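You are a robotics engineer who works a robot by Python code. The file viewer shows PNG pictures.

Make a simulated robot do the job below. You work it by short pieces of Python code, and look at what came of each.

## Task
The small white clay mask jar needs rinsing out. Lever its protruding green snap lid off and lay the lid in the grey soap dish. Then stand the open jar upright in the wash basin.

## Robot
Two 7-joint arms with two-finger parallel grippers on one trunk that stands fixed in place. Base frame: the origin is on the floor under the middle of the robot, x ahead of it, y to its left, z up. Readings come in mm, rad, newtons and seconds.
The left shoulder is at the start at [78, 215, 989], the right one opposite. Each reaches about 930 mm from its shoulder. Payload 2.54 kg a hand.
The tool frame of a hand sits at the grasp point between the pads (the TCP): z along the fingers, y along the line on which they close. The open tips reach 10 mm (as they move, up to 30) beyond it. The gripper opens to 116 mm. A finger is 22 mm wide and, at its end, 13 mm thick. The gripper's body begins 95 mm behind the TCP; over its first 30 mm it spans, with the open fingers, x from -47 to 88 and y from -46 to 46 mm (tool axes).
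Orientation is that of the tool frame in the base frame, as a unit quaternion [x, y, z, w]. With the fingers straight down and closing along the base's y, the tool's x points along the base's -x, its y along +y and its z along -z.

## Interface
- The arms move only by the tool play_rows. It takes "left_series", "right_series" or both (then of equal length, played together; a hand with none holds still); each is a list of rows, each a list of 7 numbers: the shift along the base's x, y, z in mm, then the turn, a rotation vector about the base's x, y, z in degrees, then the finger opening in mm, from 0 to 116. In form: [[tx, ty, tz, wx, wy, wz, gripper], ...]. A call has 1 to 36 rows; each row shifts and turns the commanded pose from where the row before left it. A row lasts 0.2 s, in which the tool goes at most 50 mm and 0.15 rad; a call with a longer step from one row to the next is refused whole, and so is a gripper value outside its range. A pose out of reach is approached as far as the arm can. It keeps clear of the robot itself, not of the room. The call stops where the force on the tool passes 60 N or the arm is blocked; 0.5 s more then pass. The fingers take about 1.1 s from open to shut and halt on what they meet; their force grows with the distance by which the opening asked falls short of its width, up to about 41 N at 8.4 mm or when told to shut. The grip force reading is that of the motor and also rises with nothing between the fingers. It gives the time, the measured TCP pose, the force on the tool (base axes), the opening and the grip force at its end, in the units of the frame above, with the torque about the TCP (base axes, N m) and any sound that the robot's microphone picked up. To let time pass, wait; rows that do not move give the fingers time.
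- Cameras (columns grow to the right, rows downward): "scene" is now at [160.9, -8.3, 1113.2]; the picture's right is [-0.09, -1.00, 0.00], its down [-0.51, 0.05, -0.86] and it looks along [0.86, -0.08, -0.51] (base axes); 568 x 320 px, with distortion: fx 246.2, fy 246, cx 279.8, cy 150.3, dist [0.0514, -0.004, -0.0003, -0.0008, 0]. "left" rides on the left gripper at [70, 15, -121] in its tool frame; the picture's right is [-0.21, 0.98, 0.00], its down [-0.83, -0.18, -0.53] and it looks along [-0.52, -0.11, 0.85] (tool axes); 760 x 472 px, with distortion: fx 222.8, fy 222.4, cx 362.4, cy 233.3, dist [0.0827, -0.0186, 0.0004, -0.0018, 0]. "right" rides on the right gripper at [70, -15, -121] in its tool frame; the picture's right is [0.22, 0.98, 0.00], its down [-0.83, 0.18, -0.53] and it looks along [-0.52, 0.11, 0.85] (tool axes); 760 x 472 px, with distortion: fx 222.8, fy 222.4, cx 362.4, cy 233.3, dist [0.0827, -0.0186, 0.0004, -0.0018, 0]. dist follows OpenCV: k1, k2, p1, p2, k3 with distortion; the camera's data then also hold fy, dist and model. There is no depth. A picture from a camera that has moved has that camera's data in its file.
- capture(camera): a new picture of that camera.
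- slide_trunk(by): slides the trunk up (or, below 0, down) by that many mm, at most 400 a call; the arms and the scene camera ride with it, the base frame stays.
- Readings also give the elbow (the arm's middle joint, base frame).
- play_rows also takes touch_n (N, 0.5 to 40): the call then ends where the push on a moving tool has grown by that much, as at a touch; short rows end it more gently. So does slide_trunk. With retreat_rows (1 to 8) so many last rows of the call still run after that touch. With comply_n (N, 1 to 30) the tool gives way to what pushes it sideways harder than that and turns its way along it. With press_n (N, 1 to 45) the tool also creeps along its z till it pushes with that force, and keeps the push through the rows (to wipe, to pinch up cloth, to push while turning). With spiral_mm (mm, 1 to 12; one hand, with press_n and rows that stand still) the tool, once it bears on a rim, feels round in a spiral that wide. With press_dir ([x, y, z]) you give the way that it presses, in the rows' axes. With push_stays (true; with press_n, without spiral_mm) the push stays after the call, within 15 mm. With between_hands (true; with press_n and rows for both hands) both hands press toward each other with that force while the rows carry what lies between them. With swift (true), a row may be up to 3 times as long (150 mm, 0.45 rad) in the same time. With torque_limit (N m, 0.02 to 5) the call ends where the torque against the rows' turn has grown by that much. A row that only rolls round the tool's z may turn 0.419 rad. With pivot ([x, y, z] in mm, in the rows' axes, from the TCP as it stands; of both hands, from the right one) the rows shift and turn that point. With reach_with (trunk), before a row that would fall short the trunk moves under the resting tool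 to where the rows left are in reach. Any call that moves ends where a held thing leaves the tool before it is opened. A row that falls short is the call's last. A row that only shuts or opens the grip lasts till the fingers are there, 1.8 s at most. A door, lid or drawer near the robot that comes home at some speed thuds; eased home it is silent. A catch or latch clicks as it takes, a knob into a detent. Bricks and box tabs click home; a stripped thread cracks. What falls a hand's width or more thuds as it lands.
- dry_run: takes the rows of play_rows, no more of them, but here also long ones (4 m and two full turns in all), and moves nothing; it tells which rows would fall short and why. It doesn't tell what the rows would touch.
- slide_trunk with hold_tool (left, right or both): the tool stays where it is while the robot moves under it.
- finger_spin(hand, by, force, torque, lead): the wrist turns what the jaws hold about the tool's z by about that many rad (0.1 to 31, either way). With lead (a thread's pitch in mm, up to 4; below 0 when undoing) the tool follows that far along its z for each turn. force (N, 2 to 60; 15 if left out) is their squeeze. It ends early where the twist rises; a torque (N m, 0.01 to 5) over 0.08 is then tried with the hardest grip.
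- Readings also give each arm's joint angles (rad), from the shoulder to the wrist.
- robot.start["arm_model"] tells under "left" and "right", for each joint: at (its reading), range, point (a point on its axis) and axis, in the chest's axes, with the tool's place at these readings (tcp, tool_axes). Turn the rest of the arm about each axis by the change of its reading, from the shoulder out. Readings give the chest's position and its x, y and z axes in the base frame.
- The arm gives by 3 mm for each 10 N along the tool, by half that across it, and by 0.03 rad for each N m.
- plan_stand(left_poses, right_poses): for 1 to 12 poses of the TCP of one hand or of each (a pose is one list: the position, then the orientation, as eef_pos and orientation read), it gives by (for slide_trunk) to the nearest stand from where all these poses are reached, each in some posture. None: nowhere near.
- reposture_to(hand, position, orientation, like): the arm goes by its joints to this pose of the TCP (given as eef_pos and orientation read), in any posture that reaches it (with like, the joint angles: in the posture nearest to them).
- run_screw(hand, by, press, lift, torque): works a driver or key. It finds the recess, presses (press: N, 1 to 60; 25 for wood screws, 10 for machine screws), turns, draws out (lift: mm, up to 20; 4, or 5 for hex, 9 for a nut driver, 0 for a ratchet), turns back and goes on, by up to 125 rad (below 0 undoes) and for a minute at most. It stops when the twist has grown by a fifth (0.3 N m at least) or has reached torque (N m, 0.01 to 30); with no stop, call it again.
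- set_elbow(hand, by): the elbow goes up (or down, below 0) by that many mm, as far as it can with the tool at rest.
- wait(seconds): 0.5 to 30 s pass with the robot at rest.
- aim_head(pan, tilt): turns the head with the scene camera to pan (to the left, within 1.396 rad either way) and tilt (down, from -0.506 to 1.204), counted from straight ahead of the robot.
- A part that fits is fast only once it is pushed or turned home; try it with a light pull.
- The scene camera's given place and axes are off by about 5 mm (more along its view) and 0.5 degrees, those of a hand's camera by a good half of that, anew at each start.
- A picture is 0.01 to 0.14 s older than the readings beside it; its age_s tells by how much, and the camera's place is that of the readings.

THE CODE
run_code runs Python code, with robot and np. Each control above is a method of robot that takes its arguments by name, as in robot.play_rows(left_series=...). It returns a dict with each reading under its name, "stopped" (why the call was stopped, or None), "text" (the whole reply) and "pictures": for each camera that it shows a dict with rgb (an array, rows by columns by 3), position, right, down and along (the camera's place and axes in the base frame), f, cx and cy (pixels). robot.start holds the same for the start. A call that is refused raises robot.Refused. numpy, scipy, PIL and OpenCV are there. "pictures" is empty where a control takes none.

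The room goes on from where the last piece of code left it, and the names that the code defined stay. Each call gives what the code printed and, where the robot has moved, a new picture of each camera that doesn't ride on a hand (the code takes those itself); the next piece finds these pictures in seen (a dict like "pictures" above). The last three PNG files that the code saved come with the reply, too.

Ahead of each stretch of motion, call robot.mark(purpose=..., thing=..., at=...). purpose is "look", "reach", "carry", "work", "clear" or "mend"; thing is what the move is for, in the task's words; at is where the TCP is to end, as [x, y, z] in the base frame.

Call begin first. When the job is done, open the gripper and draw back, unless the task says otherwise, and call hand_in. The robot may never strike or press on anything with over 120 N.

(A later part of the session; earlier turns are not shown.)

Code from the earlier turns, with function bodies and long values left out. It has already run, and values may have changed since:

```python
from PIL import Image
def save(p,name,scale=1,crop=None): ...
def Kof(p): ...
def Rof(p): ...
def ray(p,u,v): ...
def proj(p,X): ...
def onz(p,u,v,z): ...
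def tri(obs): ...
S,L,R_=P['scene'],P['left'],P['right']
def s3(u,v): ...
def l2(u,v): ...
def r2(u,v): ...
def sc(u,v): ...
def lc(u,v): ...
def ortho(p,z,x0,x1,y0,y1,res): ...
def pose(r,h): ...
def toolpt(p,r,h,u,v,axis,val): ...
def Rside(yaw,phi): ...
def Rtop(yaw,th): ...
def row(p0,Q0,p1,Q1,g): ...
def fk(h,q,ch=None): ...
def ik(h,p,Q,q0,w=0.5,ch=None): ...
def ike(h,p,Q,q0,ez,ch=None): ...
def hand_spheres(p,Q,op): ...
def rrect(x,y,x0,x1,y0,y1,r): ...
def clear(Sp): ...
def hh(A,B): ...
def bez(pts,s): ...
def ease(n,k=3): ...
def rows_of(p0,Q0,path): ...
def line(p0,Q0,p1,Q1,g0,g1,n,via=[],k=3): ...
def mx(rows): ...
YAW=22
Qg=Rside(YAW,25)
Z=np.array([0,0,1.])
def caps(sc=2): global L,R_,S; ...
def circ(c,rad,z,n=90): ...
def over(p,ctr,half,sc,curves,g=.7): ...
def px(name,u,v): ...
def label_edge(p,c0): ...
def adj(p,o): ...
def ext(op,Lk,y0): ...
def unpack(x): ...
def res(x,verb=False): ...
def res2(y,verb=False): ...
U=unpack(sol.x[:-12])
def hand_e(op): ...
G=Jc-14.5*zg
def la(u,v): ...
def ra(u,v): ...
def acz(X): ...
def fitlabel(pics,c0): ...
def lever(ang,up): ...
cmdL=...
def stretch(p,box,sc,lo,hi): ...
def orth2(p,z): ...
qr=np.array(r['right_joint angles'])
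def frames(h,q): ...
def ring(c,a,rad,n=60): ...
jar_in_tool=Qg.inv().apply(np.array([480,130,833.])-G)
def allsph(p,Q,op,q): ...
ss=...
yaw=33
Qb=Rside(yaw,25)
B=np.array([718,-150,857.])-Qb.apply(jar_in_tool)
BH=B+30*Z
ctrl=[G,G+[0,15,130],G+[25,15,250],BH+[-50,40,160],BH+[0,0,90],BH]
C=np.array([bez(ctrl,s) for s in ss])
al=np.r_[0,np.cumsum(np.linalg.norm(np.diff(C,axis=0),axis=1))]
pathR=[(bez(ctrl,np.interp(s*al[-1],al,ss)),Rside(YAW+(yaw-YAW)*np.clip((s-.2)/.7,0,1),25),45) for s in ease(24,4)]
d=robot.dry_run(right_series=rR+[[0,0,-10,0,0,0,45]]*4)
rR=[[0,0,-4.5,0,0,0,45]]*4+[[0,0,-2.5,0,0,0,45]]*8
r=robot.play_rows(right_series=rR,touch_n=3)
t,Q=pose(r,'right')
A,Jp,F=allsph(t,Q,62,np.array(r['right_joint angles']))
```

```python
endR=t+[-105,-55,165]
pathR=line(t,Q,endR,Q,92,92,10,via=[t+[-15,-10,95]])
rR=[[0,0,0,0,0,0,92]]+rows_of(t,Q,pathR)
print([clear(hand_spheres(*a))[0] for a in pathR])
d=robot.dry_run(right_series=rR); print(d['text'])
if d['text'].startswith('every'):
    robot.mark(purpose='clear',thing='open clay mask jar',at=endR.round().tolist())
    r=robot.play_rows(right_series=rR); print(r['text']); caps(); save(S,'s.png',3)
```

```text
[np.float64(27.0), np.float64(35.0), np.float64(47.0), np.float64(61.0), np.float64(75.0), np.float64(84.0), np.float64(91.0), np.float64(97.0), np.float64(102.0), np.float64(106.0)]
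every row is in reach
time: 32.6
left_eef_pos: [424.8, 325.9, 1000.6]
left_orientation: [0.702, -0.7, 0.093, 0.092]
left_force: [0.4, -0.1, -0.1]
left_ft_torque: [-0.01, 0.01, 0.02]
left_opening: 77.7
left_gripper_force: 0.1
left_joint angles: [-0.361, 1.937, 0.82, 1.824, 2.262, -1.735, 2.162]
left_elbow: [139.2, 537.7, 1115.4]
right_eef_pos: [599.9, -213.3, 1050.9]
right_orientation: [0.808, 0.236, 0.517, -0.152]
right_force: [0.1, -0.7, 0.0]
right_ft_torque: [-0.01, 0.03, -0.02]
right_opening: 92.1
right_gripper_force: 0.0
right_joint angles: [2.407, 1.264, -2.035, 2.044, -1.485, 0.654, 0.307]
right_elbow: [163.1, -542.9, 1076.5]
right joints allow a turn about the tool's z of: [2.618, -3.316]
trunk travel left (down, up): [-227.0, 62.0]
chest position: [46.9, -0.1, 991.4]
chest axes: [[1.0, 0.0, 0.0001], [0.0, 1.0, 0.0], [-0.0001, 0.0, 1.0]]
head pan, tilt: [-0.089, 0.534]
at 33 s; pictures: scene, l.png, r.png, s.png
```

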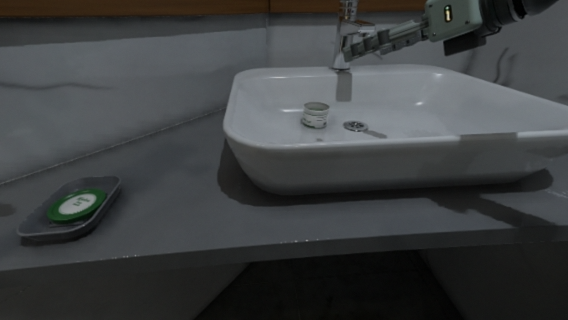

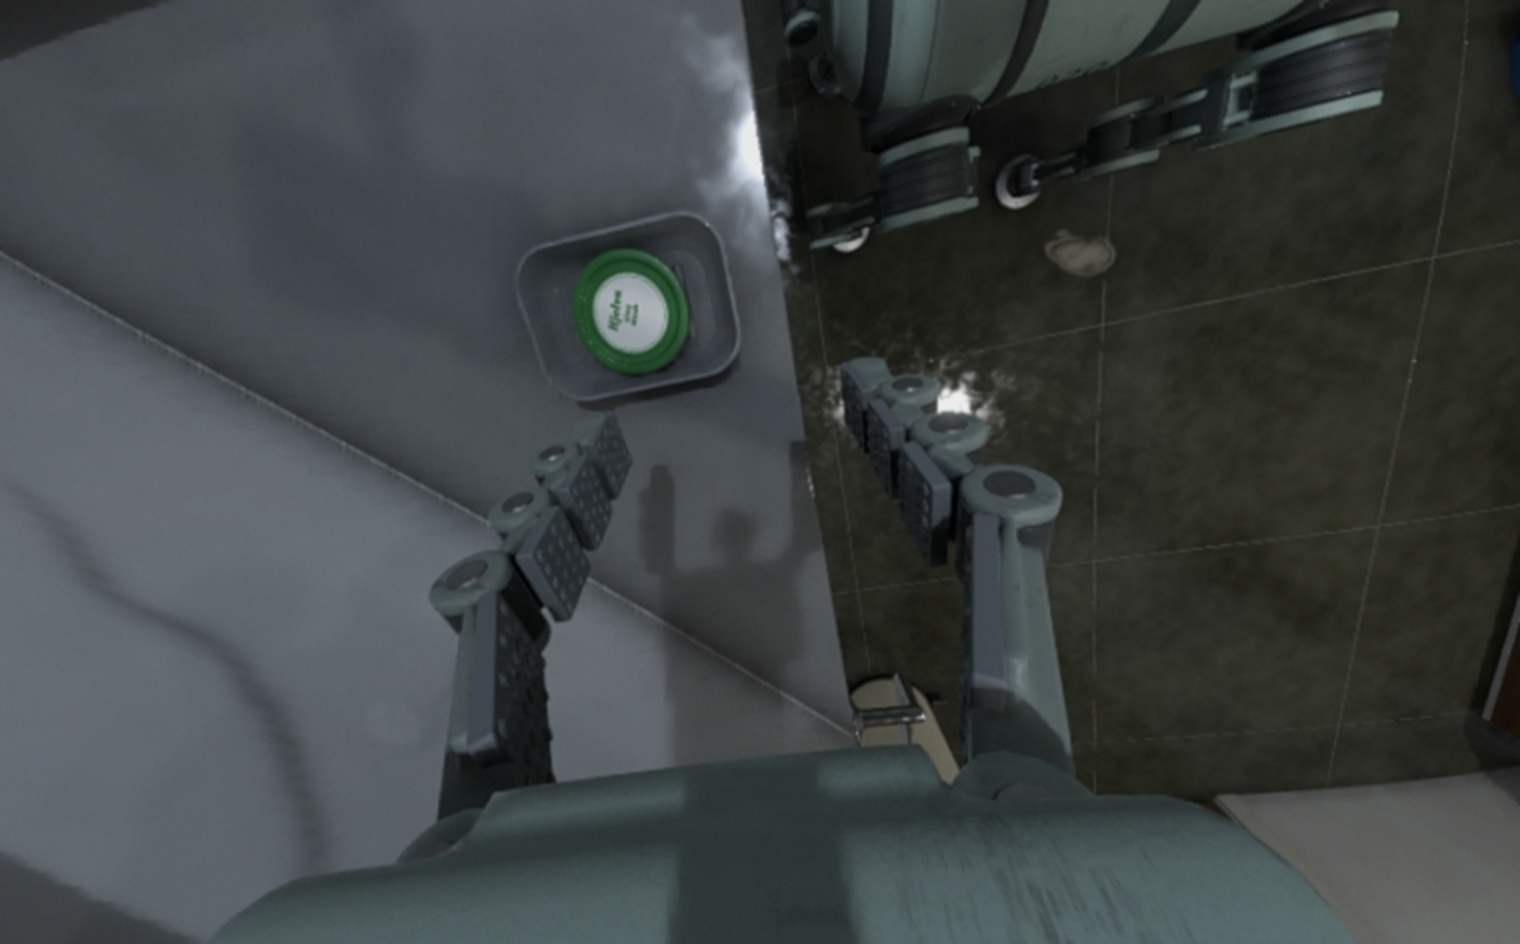

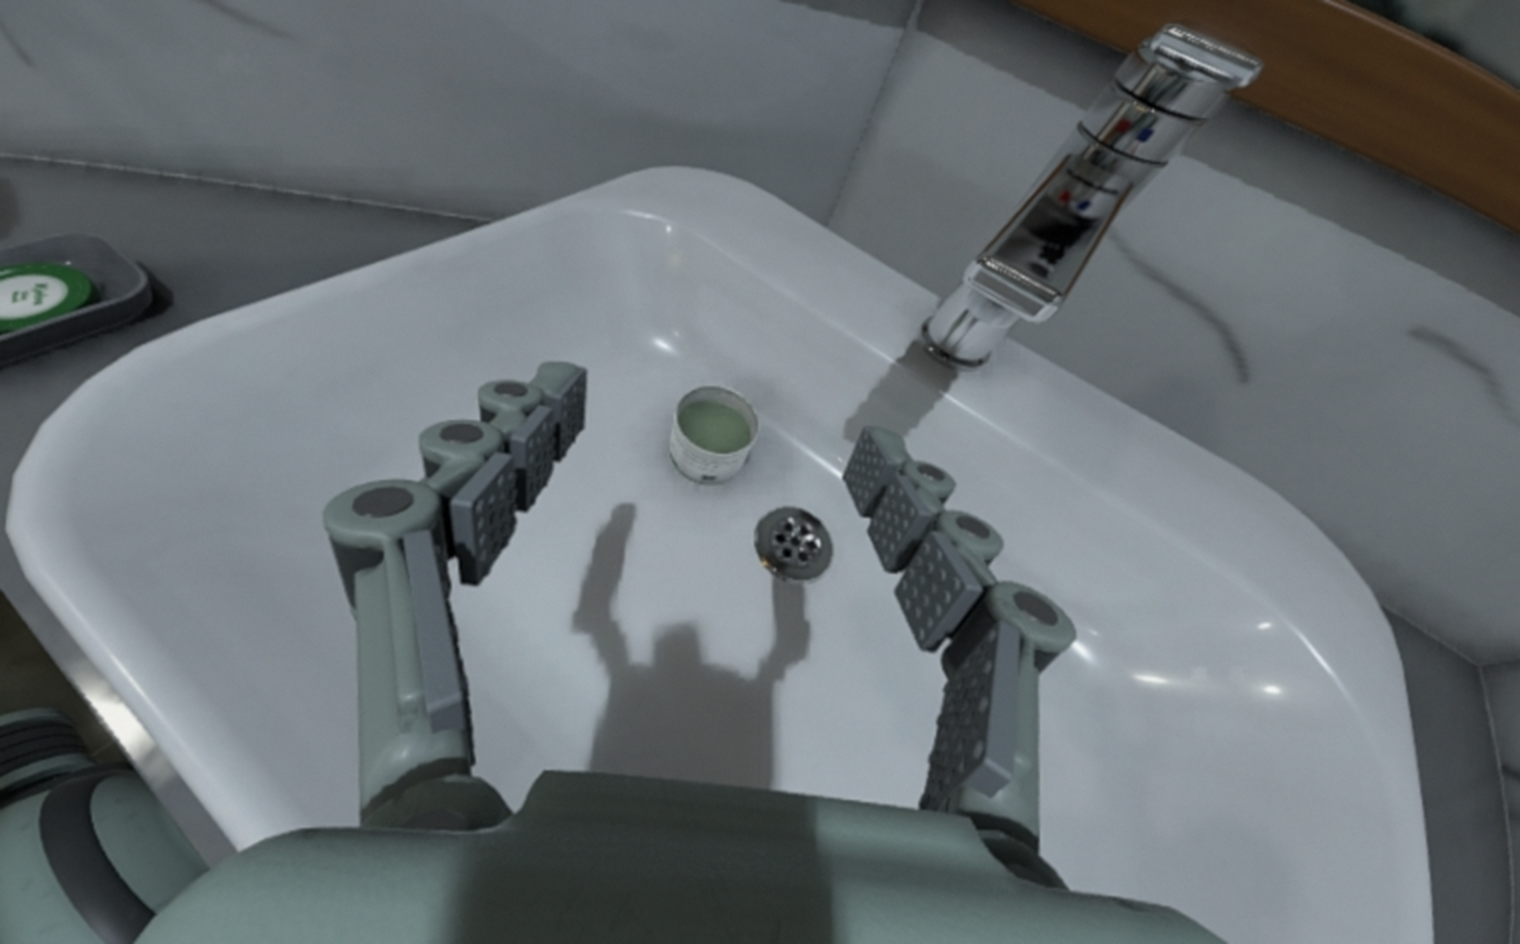

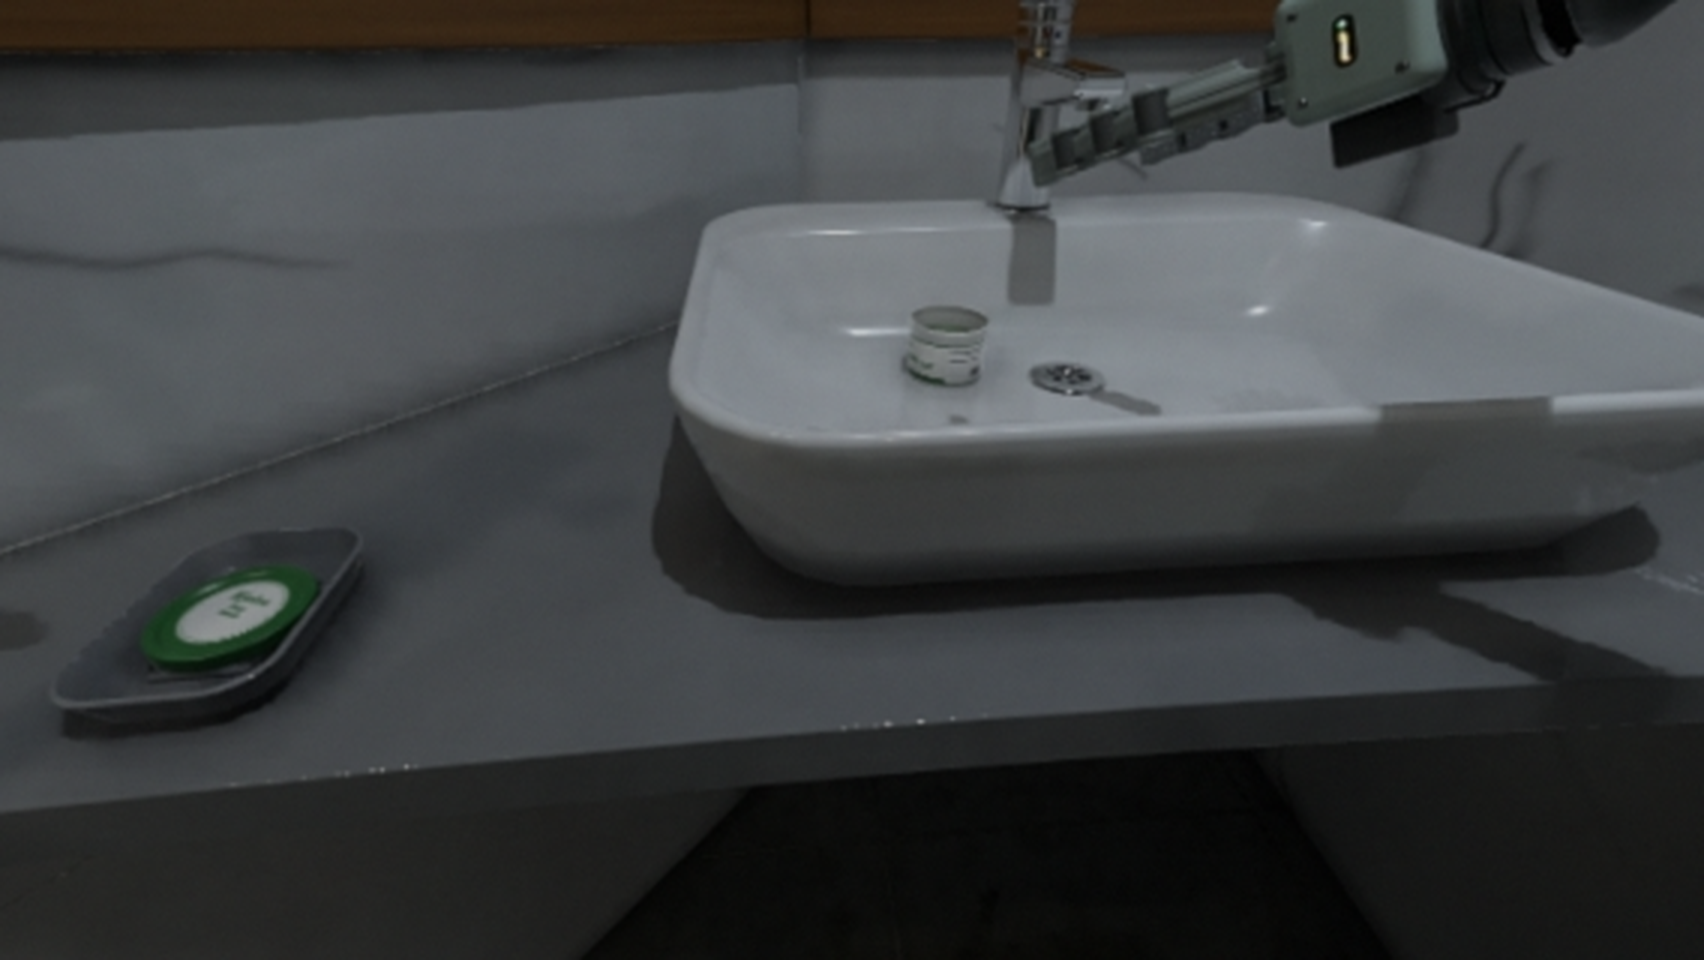

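```python
Sa,Ra=adj(S,U['scene']),adj(R_,U['right'])
top,e=tri([(Sa,*px('S',950,320)),(Ra,*px('R',718,421))]); print(top,e)
cs=[circ(top,31.5,top[2]),circ(top,31,top[2]-47)]
Image.fromarray(np.hstack([over(Ra,top-[0,0,20],40,10,cs,1),over(Sa,top-[0,0,20],25,16,cs,1)])).save('a.png')
```

```text
[ 716.3 -150.6  904.5] [array([0., 0.]), array([-0., -0.])]
at 33 s; pictures: a.png
```

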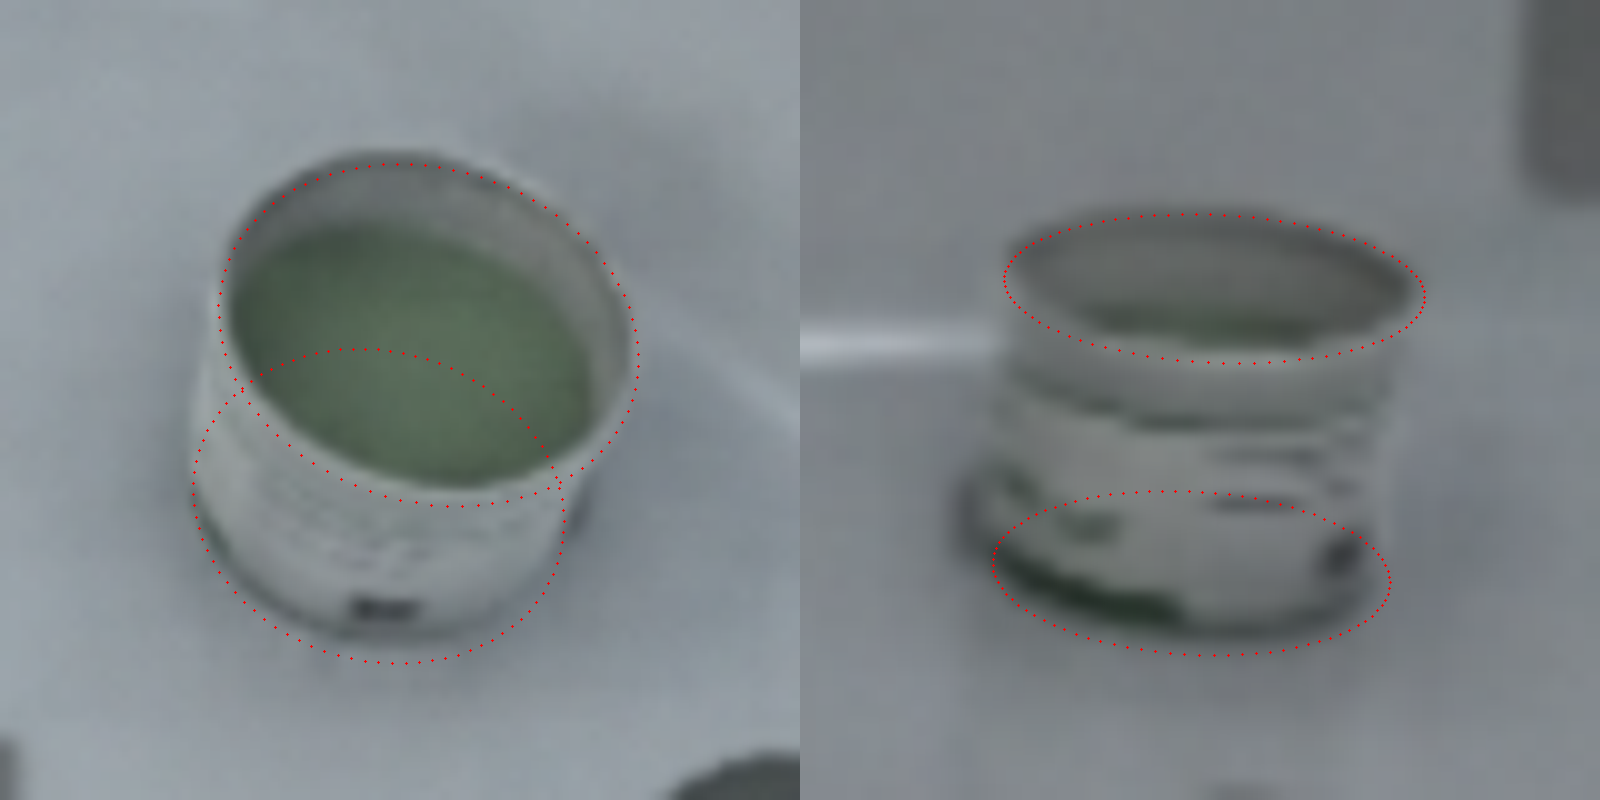

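Request:
hand_in()

```text
Handed in.
```

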